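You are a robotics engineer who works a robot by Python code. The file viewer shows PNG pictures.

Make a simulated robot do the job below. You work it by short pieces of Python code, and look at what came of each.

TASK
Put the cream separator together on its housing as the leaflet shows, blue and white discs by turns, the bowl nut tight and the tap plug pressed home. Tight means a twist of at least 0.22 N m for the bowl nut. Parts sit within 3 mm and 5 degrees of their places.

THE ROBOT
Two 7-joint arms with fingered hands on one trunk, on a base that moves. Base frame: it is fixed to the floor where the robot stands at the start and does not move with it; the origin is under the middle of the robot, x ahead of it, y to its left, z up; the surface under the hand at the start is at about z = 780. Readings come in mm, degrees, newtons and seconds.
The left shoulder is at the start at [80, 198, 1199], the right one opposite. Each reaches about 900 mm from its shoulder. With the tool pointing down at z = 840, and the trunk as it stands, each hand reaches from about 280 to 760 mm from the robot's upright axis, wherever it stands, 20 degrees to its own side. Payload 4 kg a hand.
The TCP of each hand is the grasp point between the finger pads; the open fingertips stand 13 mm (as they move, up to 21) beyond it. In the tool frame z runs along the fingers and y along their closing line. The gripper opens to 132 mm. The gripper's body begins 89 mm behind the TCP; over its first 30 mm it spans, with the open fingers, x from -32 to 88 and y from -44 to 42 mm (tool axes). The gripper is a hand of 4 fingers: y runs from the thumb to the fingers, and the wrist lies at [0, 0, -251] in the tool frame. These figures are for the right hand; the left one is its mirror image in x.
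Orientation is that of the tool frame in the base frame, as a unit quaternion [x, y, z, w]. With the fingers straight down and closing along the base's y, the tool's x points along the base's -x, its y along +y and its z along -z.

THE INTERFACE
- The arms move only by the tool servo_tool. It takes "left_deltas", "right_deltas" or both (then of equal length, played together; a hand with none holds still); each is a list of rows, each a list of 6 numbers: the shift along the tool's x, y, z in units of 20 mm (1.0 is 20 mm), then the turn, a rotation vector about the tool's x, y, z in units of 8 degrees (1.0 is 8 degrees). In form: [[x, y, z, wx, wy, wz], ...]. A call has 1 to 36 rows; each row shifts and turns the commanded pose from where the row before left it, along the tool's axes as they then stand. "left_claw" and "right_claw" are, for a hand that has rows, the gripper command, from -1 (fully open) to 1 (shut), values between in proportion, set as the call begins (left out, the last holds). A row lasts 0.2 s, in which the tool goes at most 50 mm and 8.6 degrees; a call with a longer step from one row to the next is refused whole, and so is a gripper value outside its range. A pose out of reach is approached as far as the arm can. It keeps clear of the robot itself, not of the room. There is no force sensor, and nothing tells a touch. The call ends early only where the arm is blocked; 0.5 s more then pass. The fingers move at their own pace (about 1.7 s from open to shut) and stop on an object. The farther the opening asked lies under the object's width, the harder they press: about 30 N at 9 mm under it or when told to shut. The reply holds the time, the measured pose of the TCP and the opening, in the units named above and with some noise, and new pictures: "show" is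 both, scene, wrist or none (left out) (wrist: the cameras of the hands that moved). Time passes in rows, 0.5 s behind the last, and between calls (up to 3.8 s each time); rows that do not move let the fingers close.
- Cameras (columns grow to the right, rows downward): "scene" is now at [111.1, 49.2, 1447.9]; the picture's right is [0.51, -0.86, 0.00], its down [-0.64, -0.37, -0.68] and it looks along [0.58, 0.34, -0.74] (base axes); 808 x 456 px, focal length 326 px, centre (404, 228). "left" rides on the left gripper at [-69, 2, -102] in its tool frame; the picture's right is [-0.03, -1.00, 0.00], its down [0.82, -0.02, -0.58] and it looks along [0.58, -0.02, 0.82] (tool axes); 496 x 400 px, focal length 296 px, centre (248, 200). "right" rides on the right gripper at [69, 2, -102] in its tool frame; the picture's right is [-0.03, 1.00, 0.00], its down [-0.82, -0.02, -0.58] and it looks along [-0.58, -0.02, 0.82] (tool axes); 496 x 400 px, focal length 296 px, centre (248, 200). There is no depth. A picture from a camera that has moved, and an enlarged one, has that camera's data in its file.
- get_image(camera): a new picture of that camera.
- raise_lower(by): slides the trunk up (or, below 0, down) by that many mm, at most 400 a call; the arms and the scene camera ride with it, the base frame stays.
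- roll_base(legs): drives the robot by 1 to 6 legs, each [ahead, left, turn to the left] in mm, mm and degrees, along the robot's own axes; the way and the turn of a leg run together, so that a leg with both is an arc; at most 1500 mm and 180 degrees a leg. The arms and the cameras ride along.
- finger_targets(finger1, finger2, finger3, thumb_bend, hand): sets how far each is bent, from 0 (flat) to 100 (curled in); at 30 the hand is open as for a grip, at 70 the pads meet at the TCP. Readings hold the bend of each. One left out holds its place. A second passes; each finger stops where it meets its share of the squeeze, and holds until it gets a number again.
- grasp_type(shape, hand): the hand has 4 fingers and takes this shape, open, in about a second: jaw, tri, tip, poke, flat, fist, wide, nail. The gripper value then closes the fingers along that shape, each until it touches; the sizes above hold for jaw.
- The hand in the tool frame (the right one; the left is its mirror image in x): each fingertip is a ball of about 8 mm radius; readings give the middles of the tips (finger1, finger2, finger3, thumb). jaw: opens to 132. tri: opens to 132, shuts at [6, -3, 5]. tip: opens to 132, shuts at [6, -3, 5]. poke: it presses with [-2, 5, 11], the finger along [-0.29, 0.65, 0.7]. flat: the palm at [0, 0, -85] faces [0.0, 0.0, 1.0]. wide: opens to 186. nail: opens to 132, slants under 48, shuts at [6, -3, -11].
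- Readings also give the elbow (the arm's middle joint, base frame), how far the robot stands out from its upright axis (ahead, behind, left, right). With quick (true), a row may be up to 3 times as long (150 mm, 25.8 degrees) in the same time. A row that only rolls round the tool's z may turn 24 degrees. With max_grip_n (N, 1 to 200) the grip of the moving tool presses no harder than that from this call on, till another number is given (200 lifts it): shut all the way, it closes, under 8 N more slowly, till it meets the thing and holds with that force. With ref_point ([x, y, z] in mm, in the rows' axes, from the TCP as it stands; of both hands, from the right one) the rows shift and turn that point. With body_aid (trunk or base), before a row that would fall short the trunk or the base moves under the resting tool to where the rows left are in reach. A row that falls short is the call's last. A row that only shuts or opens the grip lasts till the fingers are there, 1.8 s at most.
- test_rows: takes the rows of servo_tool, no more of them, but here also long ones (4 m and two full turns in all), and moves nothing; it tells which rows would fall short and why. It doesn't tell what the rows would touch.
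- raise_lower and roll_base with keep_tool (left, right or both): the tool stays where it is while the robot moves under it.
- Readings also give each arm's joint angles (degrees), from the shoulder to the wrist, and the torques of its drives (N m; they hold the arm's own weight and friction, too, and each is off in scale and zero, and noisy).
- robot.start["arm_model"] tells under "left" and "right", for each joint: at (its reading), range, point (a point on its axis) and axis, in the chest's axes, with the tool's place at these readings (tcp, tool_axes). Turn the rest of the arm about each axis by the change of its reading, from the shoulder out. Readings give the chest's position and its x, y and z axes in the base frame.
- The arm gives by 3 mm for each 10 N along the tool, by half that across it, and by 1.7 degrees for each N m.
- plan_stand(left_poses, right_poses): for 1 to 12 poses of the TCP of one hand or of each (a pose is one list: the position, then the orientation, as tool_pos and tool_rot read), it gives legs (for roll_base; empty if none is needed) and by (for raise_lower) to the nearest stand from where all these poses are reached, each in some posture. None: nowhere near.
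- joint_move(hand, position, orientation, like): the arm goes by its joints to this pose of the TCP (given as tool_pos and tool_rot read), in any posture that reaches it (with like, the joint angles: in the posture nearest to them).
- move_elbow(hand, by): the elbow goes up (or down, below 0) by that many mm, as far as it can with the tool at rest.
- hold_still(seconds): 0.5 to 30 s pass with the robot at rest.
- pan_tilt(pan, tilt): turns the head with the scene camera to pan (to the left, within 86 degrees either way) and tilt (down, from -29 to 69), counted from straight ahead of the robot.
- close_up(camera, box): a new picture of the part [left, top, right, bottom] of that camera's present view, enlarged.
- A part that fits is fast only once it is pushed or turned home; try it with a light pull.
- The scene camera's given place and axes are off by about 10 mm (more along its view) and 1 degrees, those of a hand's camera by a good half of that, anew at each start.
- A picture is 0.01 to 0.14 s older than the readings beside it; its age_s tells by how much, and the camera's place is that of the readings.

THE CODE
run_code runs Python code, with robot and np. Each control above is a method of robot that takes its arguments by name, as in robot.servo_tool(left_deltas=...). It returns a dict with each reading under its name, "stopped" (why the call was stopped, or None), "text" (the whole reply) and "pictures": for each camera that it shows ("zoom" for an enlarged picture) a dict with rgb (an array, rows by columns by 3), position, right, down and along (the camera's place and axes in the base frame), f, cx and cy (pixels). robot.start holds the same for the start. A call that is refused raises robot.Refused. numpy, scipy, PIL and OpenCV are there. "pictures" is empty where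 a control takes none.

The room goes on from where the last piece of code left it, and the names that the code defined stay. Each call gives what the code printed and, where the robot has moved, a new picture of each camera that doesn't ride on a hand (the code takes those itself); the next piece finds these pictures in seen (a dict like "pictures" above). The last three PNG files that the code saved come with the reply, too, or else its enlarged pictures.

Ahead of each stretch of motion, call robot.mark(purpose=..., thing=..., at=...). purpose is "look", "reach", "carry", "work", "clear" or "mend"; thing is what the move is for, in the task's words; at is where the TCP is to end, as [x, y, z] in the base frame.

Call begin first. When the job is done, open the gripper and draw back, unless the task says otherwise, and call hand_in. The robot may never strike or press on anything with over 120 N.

Request:
begin()

```text
The code runs in /workdir/runs/start0.
t: 0.0
left_tool_pos: [276.6, 784.3, 941.3]
left_tool_rot: [0.0, 1.0, 0.0, -0.001]
left_finger_gap: 132.0
left_shape: jaw
left_bend: [30.0, 30.0, 30.0, 30.0]
left_fingertips: [[-18.2, 74.6, 5.0], [18.2, 73.5, 4.6], [18.6, -73.6, 4.5], [-17.8, -74.2, 4.3]]
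left_joint angles: [71.7, 71.0, -8.6, 53.0, 114.4, 154.6, 132.6]
left_joint torques: [0.8, 30.27, 9.47, 5.0, -0.02, 0.0, -0.43]
left_elbow: [181.5, 506.3, 1098.2]
right_tool_pos: [635.3, 24.1, 997.1]
right_tool_rot: [0.0, 1.0, 0.0, -0.001]
right_finger_gap: 132.0
right_shape: jaw
right_bend: [30.0, 30.0, 30.0, 30.0]
right_fingertips: [[18.4, 74.3, 5.6], [-17.5, 74.2, 4.4], [-17.5, -73.7, 5.2], [18.0, -73.6, 4.9]]
right_joint angles: [-21.5, 56.1, 32.6, 29.5, 105.5, 164.2, 37.0]
right_joint torques: [-2.1, 24.38, 18.37, 8.14, -0.05, 0.11, -0.13]
right_elbow: [366.0, -85.9, 1135.2]
trunk travel left (down, up): [-608.0, 232.0]
robot x, y, heading: [-0.0, -3.1, -0.0]
stands out: [697.0, 275.0, 868.0, 282.0]
chest position: [3.1, 3.1, 1198.7]
chest axes: [[1.0, 0.0, -0.0026], [0.0, 1.0, -0.0027], [0.0026, 0.0027, 1.0]]
head pan, tilt: [30.4, 47.3]
at 0 s; pictures: scene
```

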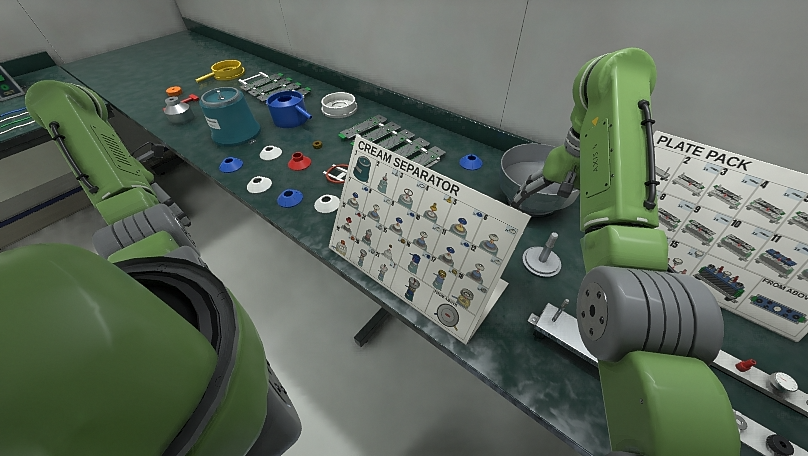

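```python
print(robot.start.keys())
print(robot.start["arm_model"])
p=robot.start["pictures"]["scene"]
print({k:v for k,v in p.items() if k!='rgb'})
from PIL import Image
r=robot.close_up(camera="scene", box=[320,125,540,350])
print(r['text'])
print(r['pictures']['zoom']['rgb'].shape)
r=robot.close_up(camera="scene", box=[150,50,370,220])
```

```text
dict_keys(['stopped', 'text', 't', 'left_tool_pos', 'left_tool_rot', 'left_finger_gap', 'left_shape', 'left_bend', 'left_fingertips', 'left_joint angles', 'left_joint torques', 'left_elbow', 'right_tool_pos', 'right_tool_rot', 'right_finger_gap', 'right_shape', 'right_bend', 'right_fingertips', 'right_joint angles', 'right_joint torques', 'right_elbow', 'trunk travel left (down, up)', 'robot x, y, heading', 'stands out', 'chest position', 'chest axes', 'head pan, tilt', 'pictures', 'arm_model'])
{'left': {'at': [71.72, 70.96, -8.57, 53.02, 114.37, 154.56, 132.6], 'range': [[-107.0, 107.0], [-66.0, 124.0], [-26.0, 95.0], [2.0, 147.0], [-164.0, 164.0], [-164.0, 164.0], [-172.0, 172.0]], 'point': [[76.6, 194.0, 100.9], [76.9, 194.3, 0.9], [126.8, 345.2, -53.4], [178.8, 502.5, -98.7], [211.3, 600.9, -89.0], [269.8, 778.6, 0.6], [270.2, 778.9, -69.4]], 'axis': [[-0.0026, -0.0027, 1.0], [0.9495, -0.3136, 0.0016], [0.9495, -0.3136, 0.0016], [0.9495, -0.3136, 0.0016], [-0.2822, -0.8565, -0.4321], [-0.5884, -0.6397, 0.4946], [-0.0045, -0.0046, 1.0]], 'slides': [False, False, False, False, False, False, False], 'tcp': [271.0, 779.7, -250.7], 'tool_axes': [[-1.0, 0.0, -0.0045], [0.0, 1.0, 0.0046], [0.0045, 0.0046, -1.0]]}, 'right': {'at': [-21.49, 56.12, 32.59, 29.54, 105.53, 164.25, 36.98], 'range': [[-107.0, 107.0], [-66.0, 124.0], [-26.0, 95.0], [2.0, 147.0], [-164.0, 164.0], [-164.0, 164.0], [-172.0, 172.0]], 'point': [[76.6, -201.0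, 99.9], [76.9, -200.8, -0.2], [206.9, -149.4, -93.3], [363.8, -87.7, -60.5], [459.6, -50.0, -45.7], [629.4, 16.6, 53.2], [629.7, 17.0, -16.8]], 'axis': [[0.0026, 0.0027, -1.0], [0.3663, -0.9305, -0.0016], [0.3663, -0.9305, -0.0016], [0.3663, -0.9305, -0.0016], [0.8184, 0.3213, 0.4764], [0.6938, 0.5232, -0.4949], [0.0042, 0.0046, -1.0]], 'slides': [False, False, False, False, False, False, False], 'tcp': [630.5, 17.8, -198.2], 'tool_axes': [[-1.0, 0.0, -0.0042], [0.0, 1.0, 0.0045], [0.0042, 0.0046, -1.0]]}}
{'position': array([ 111.1,   49.2, 1447.9]), 'right': array([ 0.5055, -0.8628,  0.001 ]), 'down': array([-0.6363, -0.3736, -0.675 ]), 'along': array([ 0.5828,  0.3406, -0.7378]), 'f': 325.7, 'cx': 404.0, 'cy': 228.0, 'age_s': 0.108}
2.03 times; it has an f, cx and cy of its own
(456, 808, 3)
at 0 s; pictures: 002_zoom.png, 003_zoom.png
```

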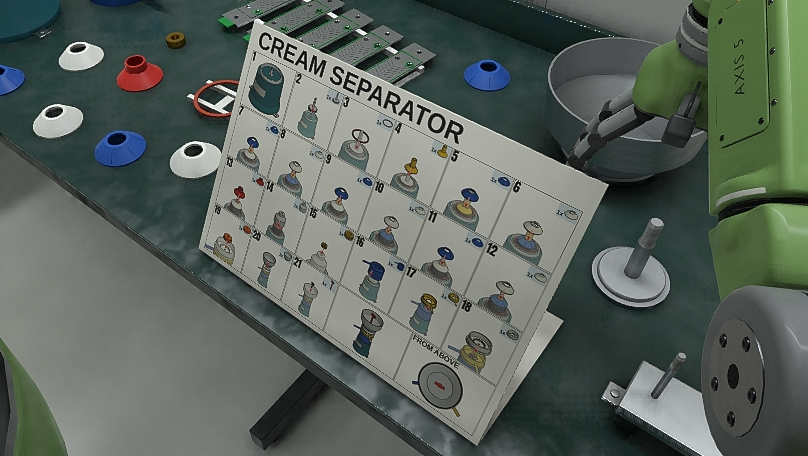

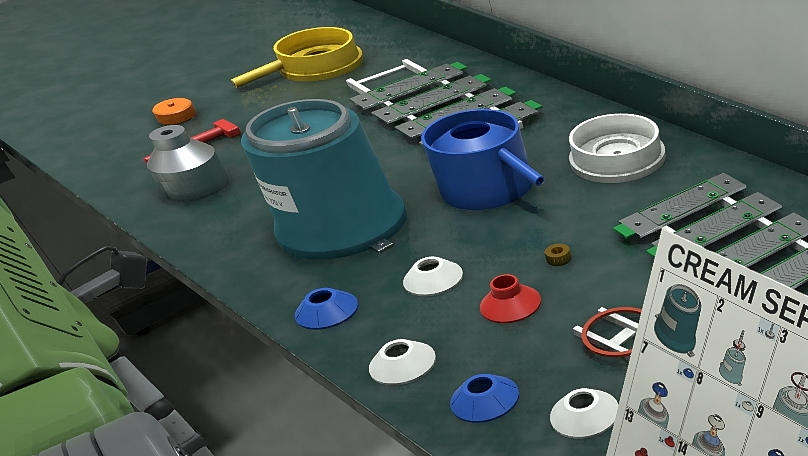

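```python
import os
print(os.getcwd())
def save(r,name,key='zoom'):
    Image.fromarray(r['pictures'][key]['rgb']).save(name)
def zoom(box,name,cam='scene',up=1):
    r=robot.close_up(camera=cam, box=box)
    im=Image.fromarray(r['pictures']['zoom']['rgb'])
    if up!=1: im=im.resize((int(im.width*up),int(im.height*up)),Image.LANCZOS)
    im.save(name)
    return r['pictures']['zoom']
z1=zoom([335,145,455,215],'a.png',up=2)
z2=zoom([420,180,540,250],'b.png',up=2)
z3=zoom([325,200,445,270],'c.png',up=2)
```

```text
/workdir/runs/start0
at 0 s; pictures: a.png, b.png, c.png
```

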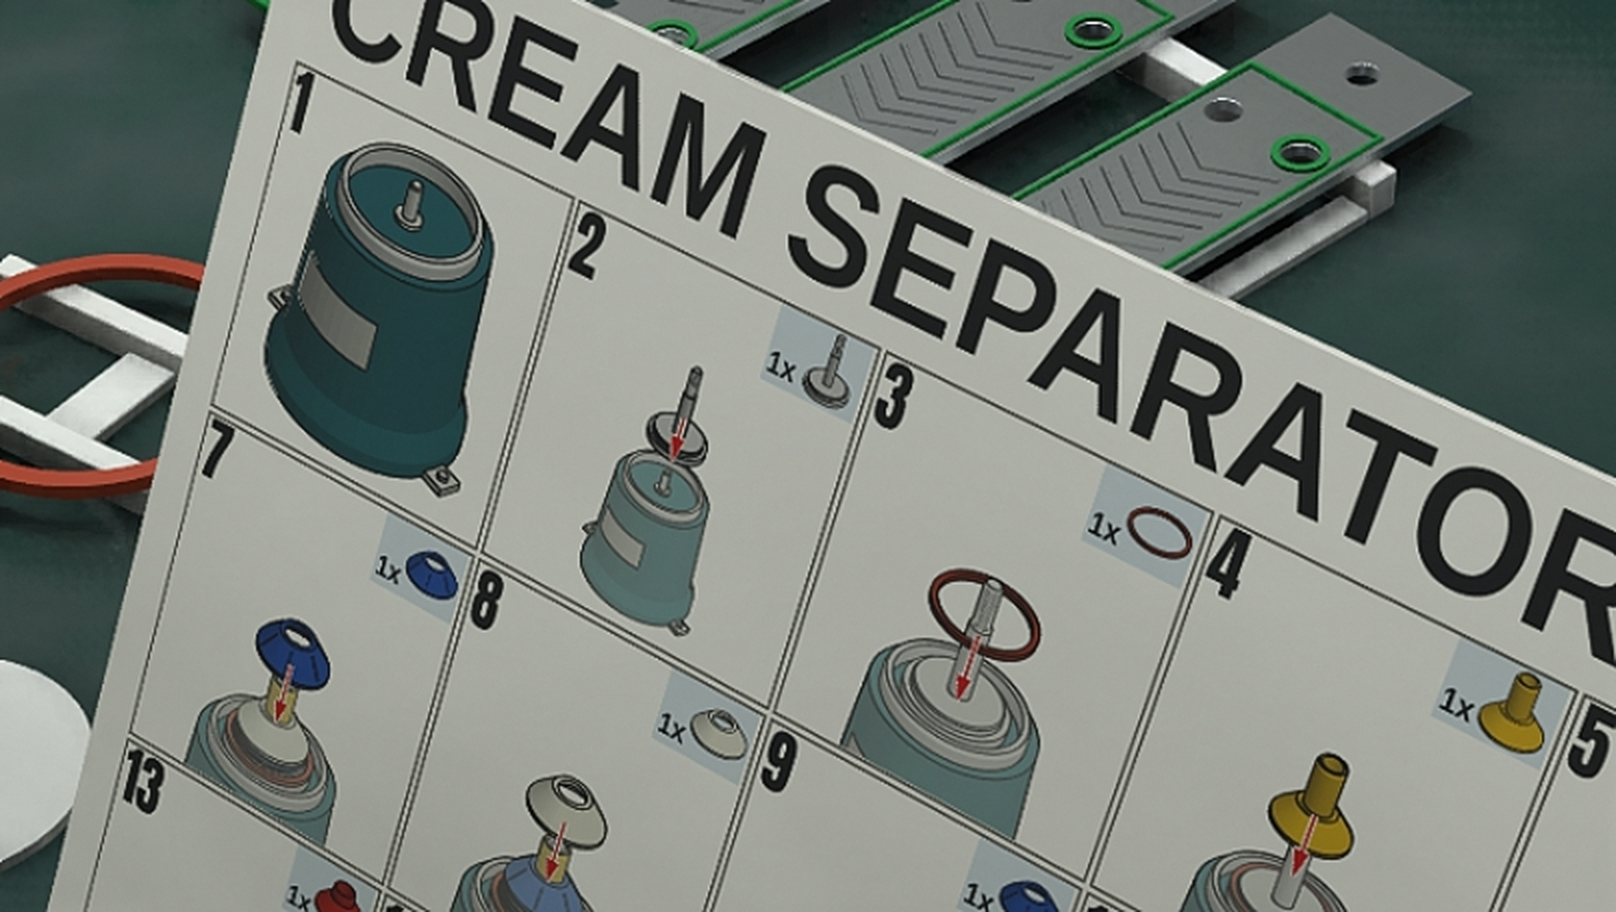

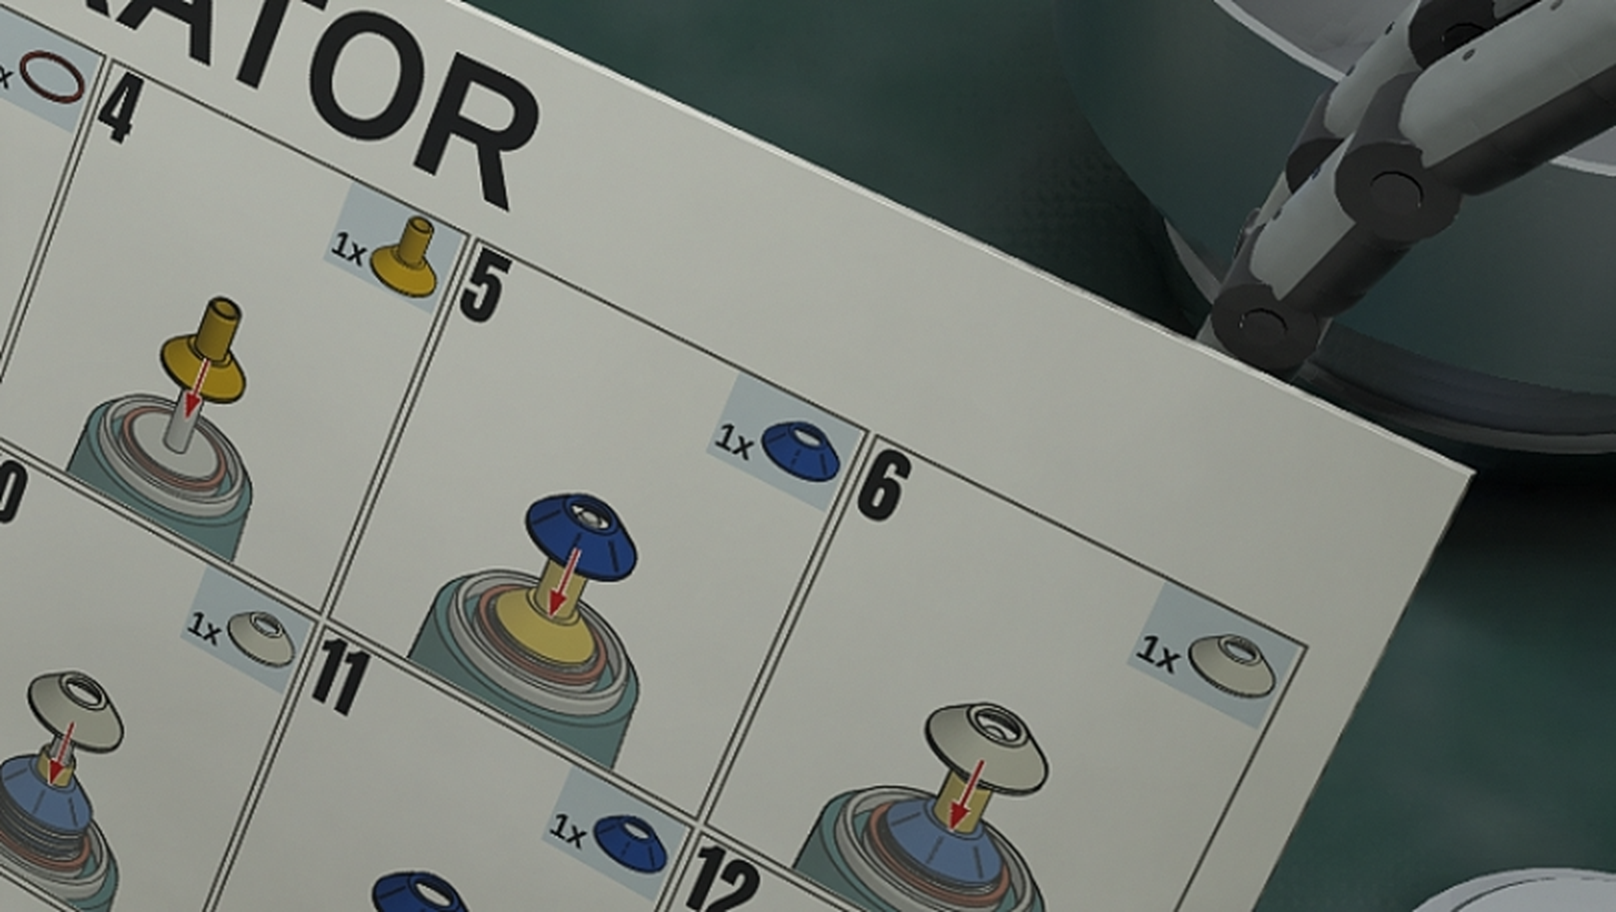

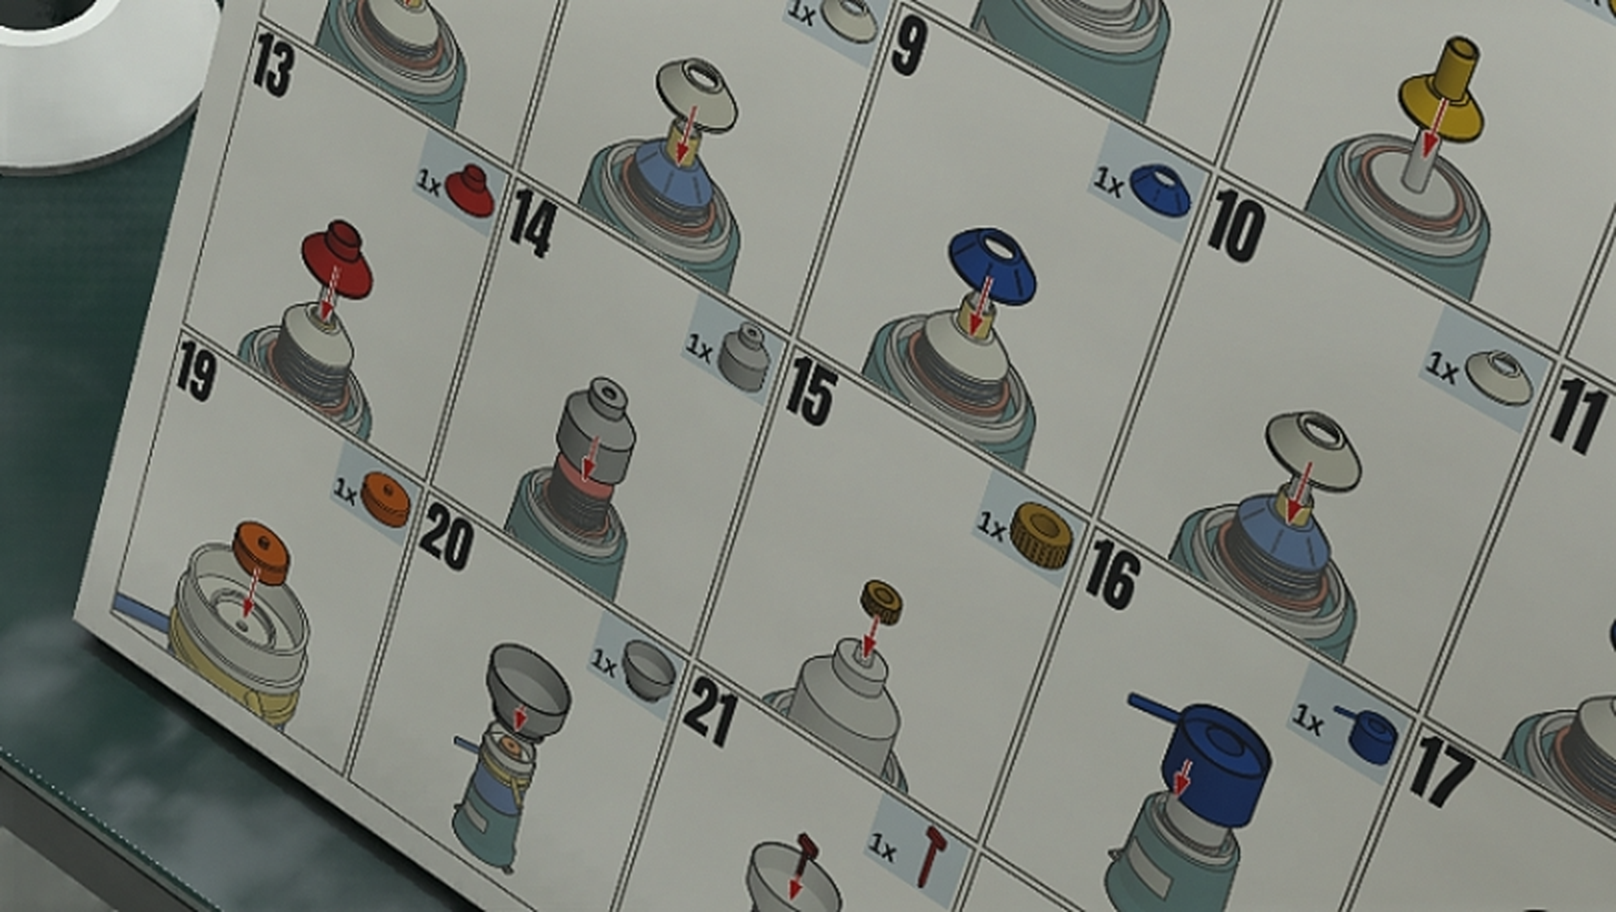

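```python
z1=zoom([400,230,520,300],'a.png',up=2)
z2=zoom([325,228,445,298],'b.png',up=2)
z3=zoom([385,270,505,340],'c.png',up=2)
```

```text
at 0 s; pictures: a.png, b.png, c.png
```

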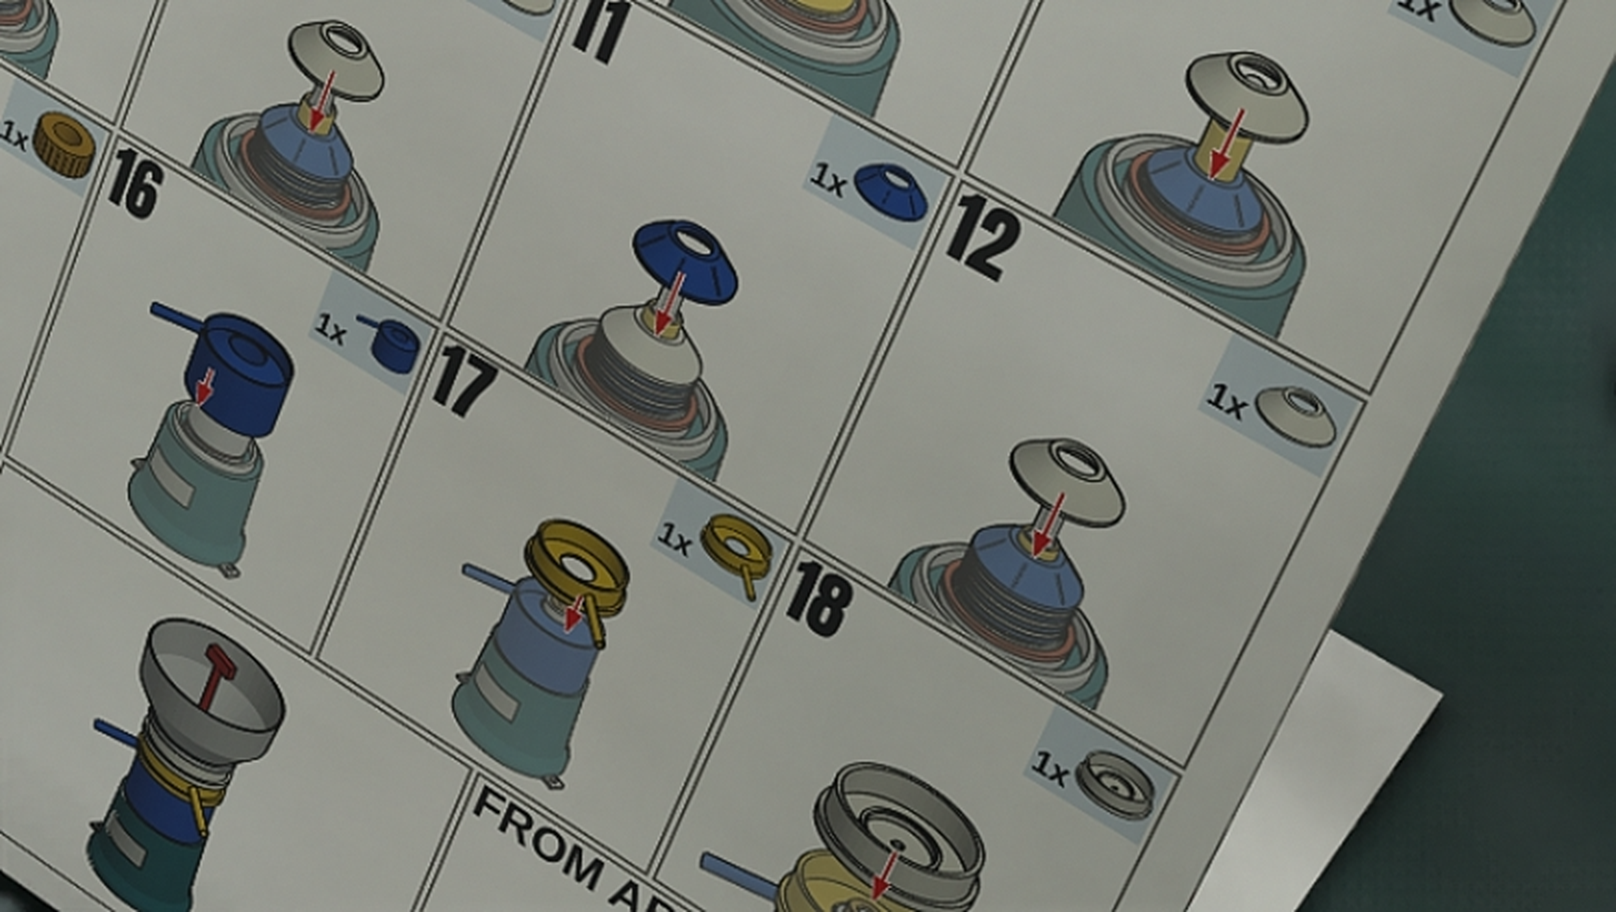

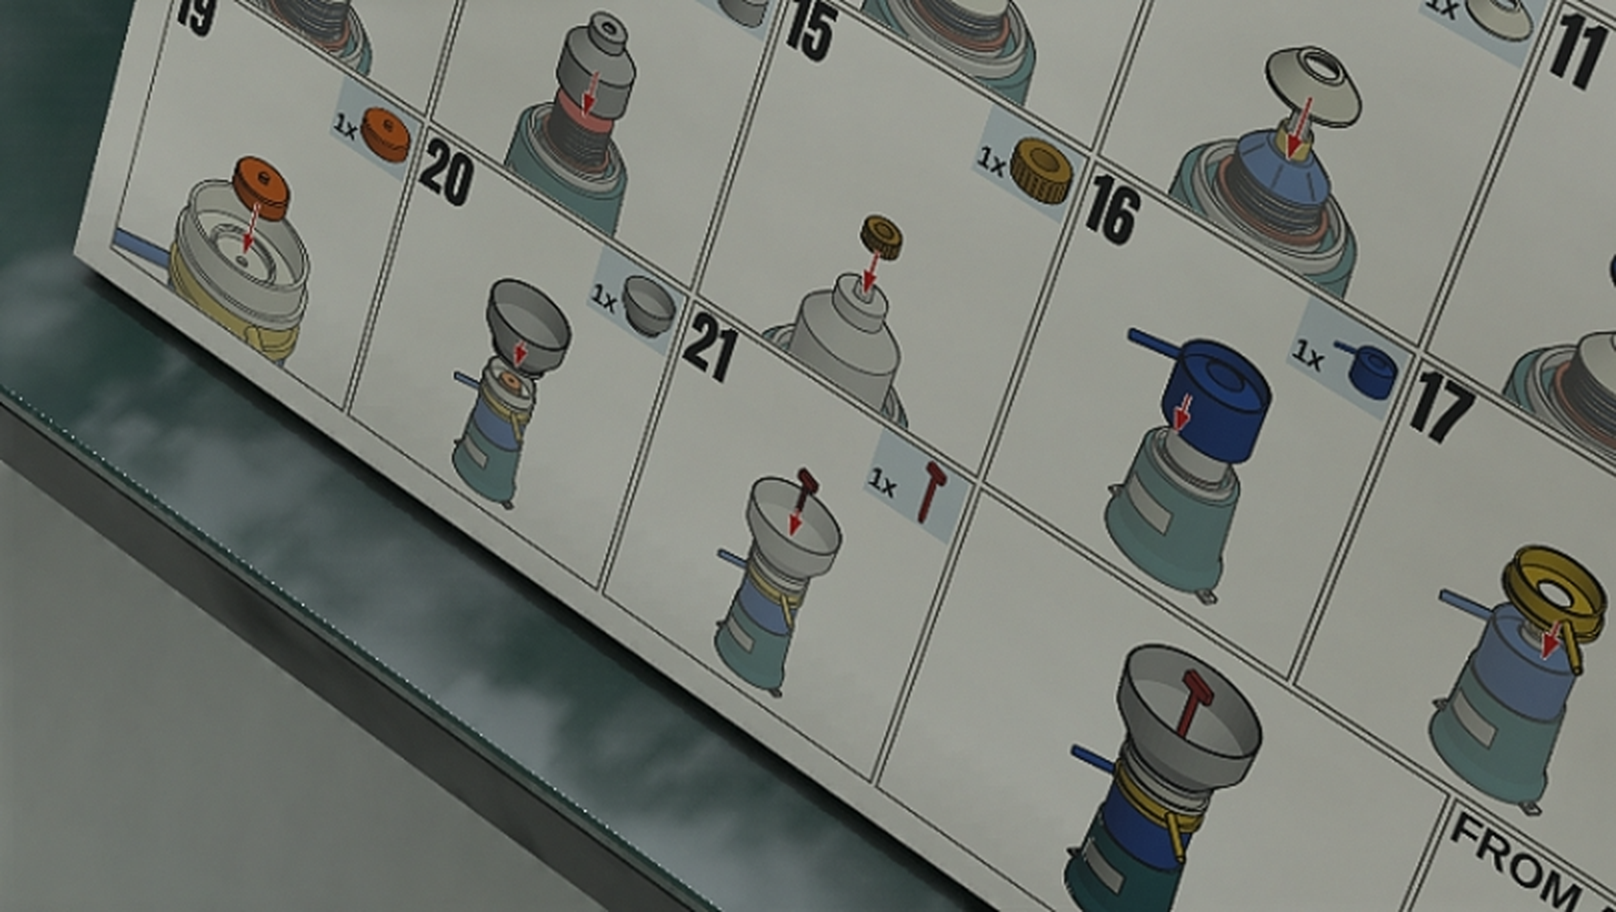

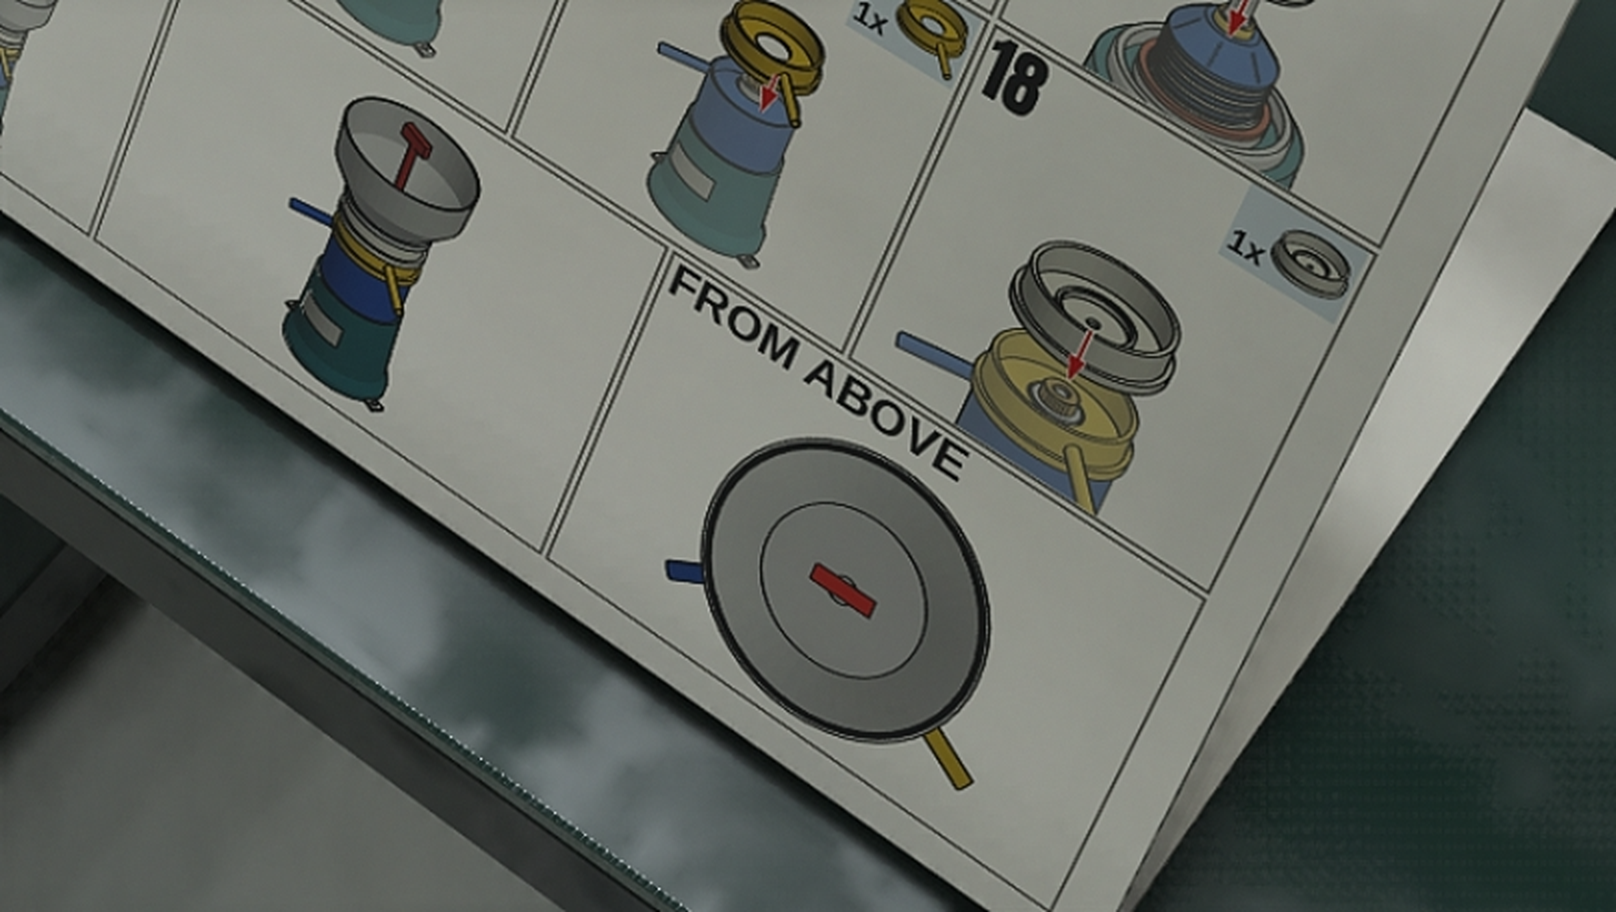

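```python
import cv2, pickle
from scipy.spatial.transform import Rotation as Rot
def ray(p,u,v):
    d=np.array(p['along'])+np.array(p['right'])*(u-p['cx'])/p['f']+np.array(p['down'])*(v-p['cy'])/p['f']
    return np.array(p['position'],float),d
def onz(p,u,v,z):
    o,d=ray(p,u,v); return o+d*(z-o[2])/d[2]
def proj(p,X):
    X=np.asarray(X,float)-np.array(p['position'])
    zc=X@np.array(p['along'])
    return np.stack([p['cx']+p['f']*(X@np.array(p['right']))/zc,p['cy']+p['f']*(X@np.array(p['down']))/zc],-1)
P0=robot.start['pictures']['scene']
for n,(u,v,z) in dict(housing=(236,131,780),blue1=(231,165,785),white1=(271,152,785),white2=(259,184,785),blue2=(290,197,785),white3=(327,203,785),red=(299,162,785),nut=(317,144,790),ring=(340,172,795),blue3=(471,161,785),base=(542,262,790),tank=(545,195,780),hood=(178,115,780),flt=(174,91,790),yel=(228,73,790),bl=(288,117,780),ch=(339,108,790),lf1=(329,248,780),lf2=(466,345,780),lf3=(509,283,780),edge1=(230,200,780),edge2=(600,456,780)).items():
    print(n,onz(P0,u,v,z).round(0))
# rectify leaflet
zl=zoom([410,290,490,340],'a.png',up=2)
full=zoom([320,125,540,350],'b.png',up=2)
for k in ['left','right']:
    r=robot.get_image(camera=k); save(r,k+'.png',k)
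```

```text
housing [ 747. 1164.  780.]
blue1 [588. 999. 785.]
white1 [710. 940. 785.]
white2 [566. 843. 785.]
blue2 [570. 716. 785.]
white3 [606. 603. 785.]
red [716. 815. 785.]
nut [825. 828. 790.]
ring [733. 652. 795.]
blue3 [1016.  315.  785.]
base [706.  -3. 790.]
tank [976.  54. 780.]
hood [ 711. 1465.  780.]
flt [ 825. 1651.  790.]
yel [1077. 1602.  790.]
bl [ 926. 1068.  780.]
ch [1074.  924.  790.]
lf1 [477. 492. 780.]
lf2 [418.  78. 780.]
lf3 [612.  49. 780.]
edge1 [472. 868. 780.]
edge2 [ 355. -194.  780.]
at 0 s; pictures: b.png, left.png, right.png
```

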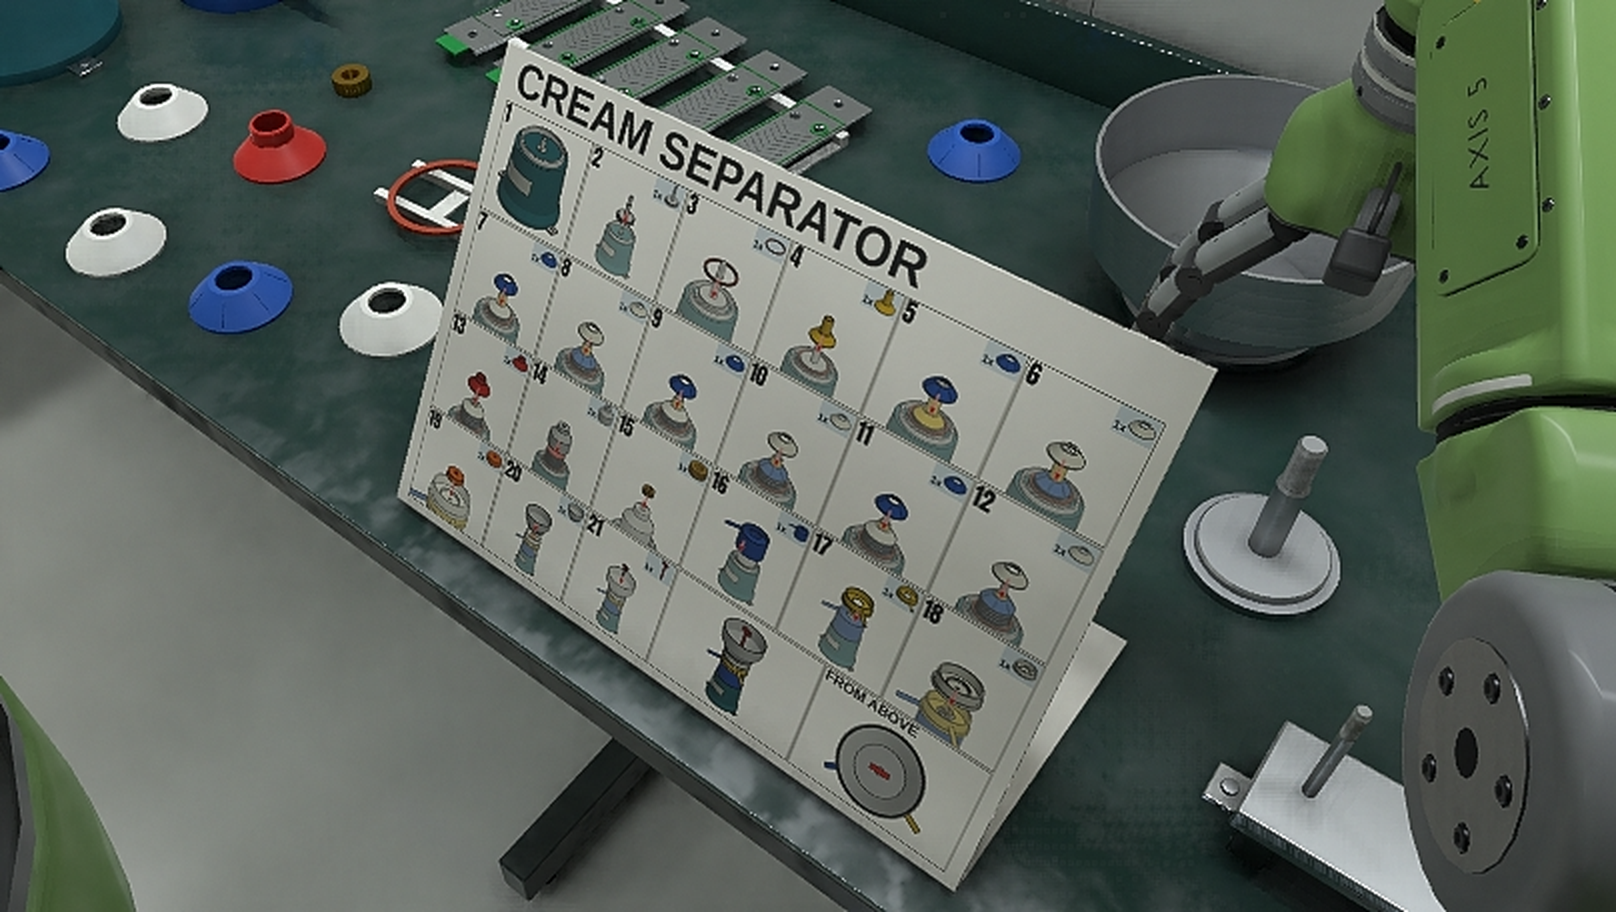

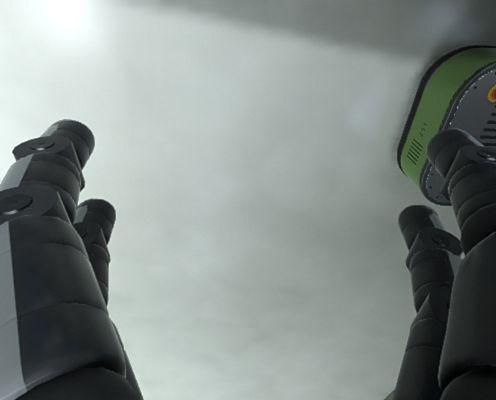

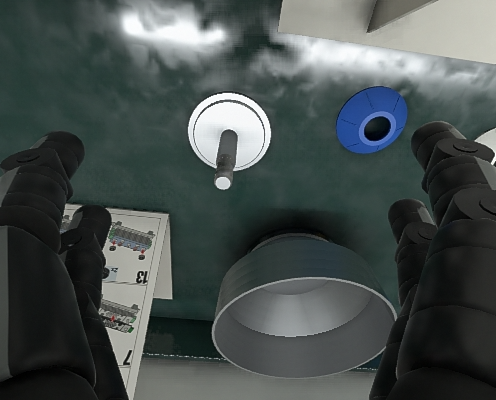

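```python
robot.mark(purpose="look", thing="parts on the bench", at=[635,24,997])
rr0=robot.get_image(camera='right')['pictures']['right']
zr0=zoom([170,70,290,200],'r0.png',cam='right')
# hi-res tiles at start pose for later triangulation
def tiles(cam,boxes):
    return [robot.close_up(camera=cam,box=b)['pictures']['zoom'] for b in boxes]
T0=tiles('scene',[[190,75,325,151],[200,135,335,211],[300,85,435,161],[440,130,575,206],[480,215,615,291],[140,50,275,126]])
r=robot.pan_tilt(pan=0,tilt=62)
P1=r['pictures']['scene']; save(r,'a.png','scene')
r=robot.pan_tilt(pan=66,tilt=35)
P2=r['pictures']['scene']; save(r,'b.png','scene')
print(r['text'])
```

```text
t: 3.1
left_tool_pos: [276.7, 784.4, 941.4]
left_tool_rot: [0.0, 1.0, -0.001, -0.002]
left_finger_gap: 132.0
left_shape: jaw
left_bend: [30.0, 30.0, 30.0, 30.0]
left_fingertips: [[-18.2, 74.6, 5.0], [18.2, 73.5, 4.6], [18.6, -73.6, 4.5], [-17.8, -74.2, 4.3]]
left_joint angles: [71.7, 71.1, -8.6, 52.8, 114.4, 154.5, 132.6]
left_joint torques: [0.5, 30.23, 9.32, 4.93, -0.07, -0.01, -0.4]
left_elbow: [182.7, 507.0, 1098.9]
right_tool_pos: [635.4, 24.4, 997.2]
right_tool_rot: [0.0, 1.0, -0.001, -0.001]
right_finger_gap: 132.0
right_shape: jaw
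right_bend: [30.0, 30.0, 30.0, 30.0]
right_fingertips: [[18.4, 74.3, 5.6], [-17.5, 74.2, 4.4], [-17.5, -73.7, 5.2], [18.0, -73.6, 4.9]]
right_joint angles: [-21.5, 56.4, 32.3, 29.5, 105.5, 164.2, 37.0]
right_joint torques: [-1.89, 25.6, 18.34, 7.88, 0.0, 0.23, -0.13]
right_elbow: [366.0, -84.8, 1139.2]
trunk travel left (down, up): [-608.0, 232.0]
robot x, y, heading: [-0.0, -3.1, -0.0]
stands out: [697.0, 275.0, 868.0, 282.0]
chest position: [3.1, 3.2, 1198.7]
chest axes: [[1.0, 0.0, -0.0026], [0.0, 1.0, -0.0027], [0.0026, 0.0027, 1.0]]
head pan, tilt: [66.0, 35.0]
at 3 s; pictures: scene, r0.png, a.png, b.png
```

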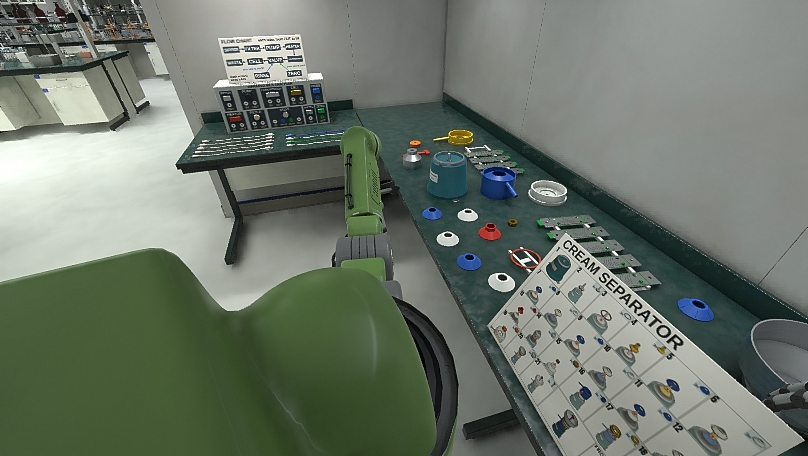

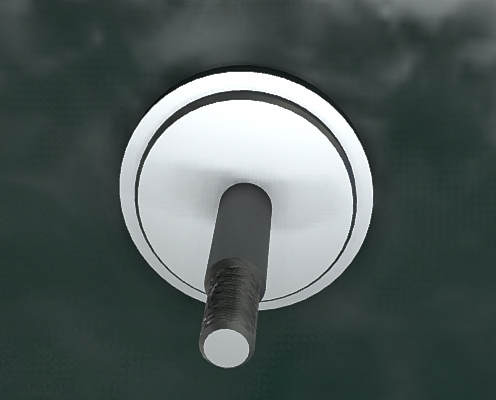

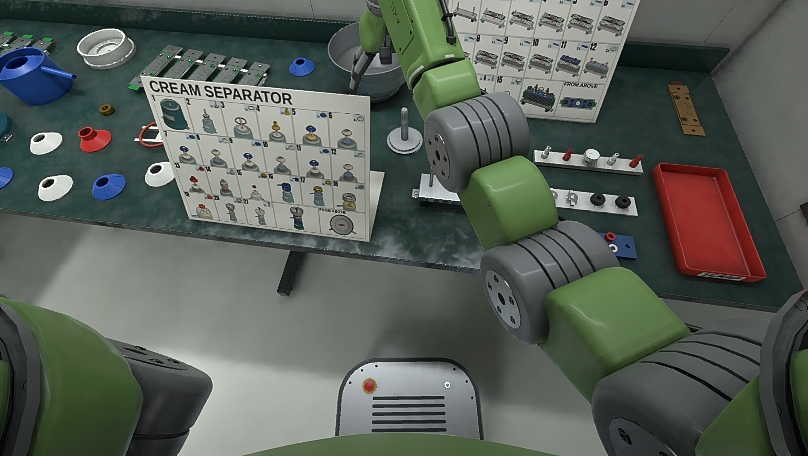

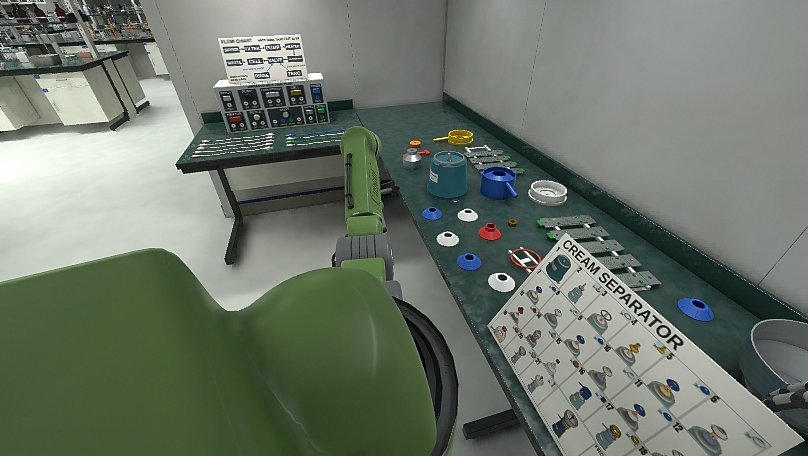

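```python
np.set_printoptions(suppress=True,precision=1,linewidth=160)
for k in (P1,P2): print({a:b for a,b in k.items() if a!='rgb'})
print('P1')
for n,(u,v,z) in dict(foot_tip=(285,291,40),foot2=(297,252,40),e1=(0,209,780),e2=(400,258,780),e3=(795,307,780),lfL=(190,219,780),lfR=(368,241,780),lfB=(384,172,780),base_front=(410,358,250),baseL=(337,400,250),baseR=(481,400,250),blue3=(302,68,783),spin=(405,140,790),back=(300,48,780)).items():
    print(n,onz(P1,u,v,z))
print('P2')
for n,(u,v,z) in dict(foot_tip=(467,433,40),foot2=(230,262,30),c1=(176,164,780),c2=(343,144,780),e=(400,190,780),e2=(500,370,780),corner=(444,100,780),housing=(447,190,780),yel=(460,140,780),fl=(415,145,780),hood=(412,163,780)).items():
    print(n,onz(P2,u,v,z))
print('right cam', {a:b for a,b in rr0.items() if a!='rgb'})
for n,(u,v,z) in dict(spin=(230,131,790),blue=(372,120,782),white=(505,150,782),lfB=(279,35,780),lfB2=(496,57,780),tank=(295,250,780),pp=(172,298,780),back=(180,355,830)).items():
    print(n,onz(rr0,u,v,z))
def tri(obs):
    A=np.zeros((3,3));b=np.zeros(3)
    for p,u,v in obs:
        o,d=ray(p,u,v); d=d/np.linalg.norm(d); M=np.eye(3)-np.outer(d,d); A+=M;b+=M@o
    X=np.linalg.solve(A,b)
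    return X,[np.round(proj(p,X)-[u,v],1) for p,u,v in obs]
print('spindle top',tri([(P0,554,235),(P1,404.5,110),(rr0,223,183)]))
print('spindle bottom',tri([(P0,542,261),(P1,405,139),(rr0,229,134)]))
# leaflet top corners: lie in vertical planes through side edges
A=onz(P1,190,219,780);B=onz(P1,368,241,780);e=(A-B)/np.linalg.norm(A-B)
for (p,u,v,Q) in [(P0,357,134,A),(P0,530,216,B),(P1,140,76,A),(P1,370,97,B)]:
    o,d=ray(p,u,v); t=((Q-o)@e)/(d@e); print('top',o+t*d)
```

```text
{'position': array([ 105.1,    4. , 1427.3]), 'right': array([ 0., -1.,  0.]), 'down': array([-0.9, -0. , -0.5]), 'along': array([ 0.5, -0. , -0.9]), 'f': 325.7, 'cx': 404.0, 'cy': 228.0, 'age_s': 0.128}
{'position': array([  74.7,   95.7, 1468.4]), 'right': array([ 0.9, -0.4, -0. ]), 'down': array([-0.2, -0.5, -0.8]), 'along': array([ 0.3,  0.7, -0.6]), 'f': 325.7, 'cx': 404.0, 'cy': 228.0, 'age_s': 0.104}
P1
foot_tip [524.4 520.2  40. ]
foot2 [709.7 496.5  40. ]
e1 [493.5 935.7 780. ]
e2 [373.8  11.2 780. ]
e3 [ 270.2 -779.   780. ]
lfL [468.3 489.7 780. ]
lfR [413.9  81.8 780. ]
lfB [602.8  52.3 780. ]
base_front [229.9 -19.3 250. ]
baseL [104.2 214.8 250. ]
baseR [ 104.8 -245.5  250. ]
blue3 [989.4 310.9 783. ]
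spin [697.9   0.5 790. ]
back [1090.   332.9  780. ]
P2
foot_tip [545.8 535.8  40. ]
foot2 [-319.2 2071.4   30. ]
c1 [-358.9 1975.   780. ]
c2 [ 490.5 1897.7  780. ]
e [ 571.7 1257.3  780. ]
e2 [442.  388.4 780. ]
corner [1515.7 2523.3  780. ]
housing [ 759.8 1173.1  780. ]
yel [1140.9 1676.5  780. ]
fl [ 862.9 1713.3  780. ]
hood [ 741.3 1494.8  780. ]
right cam {'position': array([ 567. ,   25. , 1097.3]), 'right': array([0., 1., 0.]), 'down': array([ 0.8, -0. ,  0.6]), 'along': array([ 0.6, -0. , -0.8]), 'f': 296.3, 'cx': 248.0, 'cy': 200.0, 'age_s': 0.124}
spin [691.5   2.5 790. ]
blue [686.3 158.1 782. ]
white [726.6 321.  782. ]
lfB [601.9  53.7 780. ]
lfB2 [626.4 266.7 780. ]
tank [884.3  87.2 780. ]
pp [ 993.  -115.7  780. ]
back [1085.1 -107.3  830. ]
spindle top (array([689.6,   2.3, 900.5]), [array([-0.7,  1.5]), array([-0. , -1.6]), array([-0.2,  0.3])])
spindle bottom (array([687.1,   1. , 809.5]), [array([-1.1,  1. ]), array([-0.1, -1.2]), array([-1.7,  0.3])])
top [ 619.8  469.5 1049.5]
top [ 570.4   61.  1039.7]
top [ 611.1  470.7 1041.9]
top [ 564.1   61.8 1038.1]
at 3 s; pictures: none, as the robot has not moved
```

```python
zA=zoom([405,190,540,266],'a.png',up=2)
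zB=zoom([385,120,520,196],'b.png',up=2)
zC=zoom([330,80,415,160],'c.png',cam='right',up=2)
T2=[zA,zB]+tiles('scene',[[440,225,575,301],[470,150,605,226],[650,280,785,356]])
```

```text
at 3 s; pictures: a.png, b.png, c.png
```

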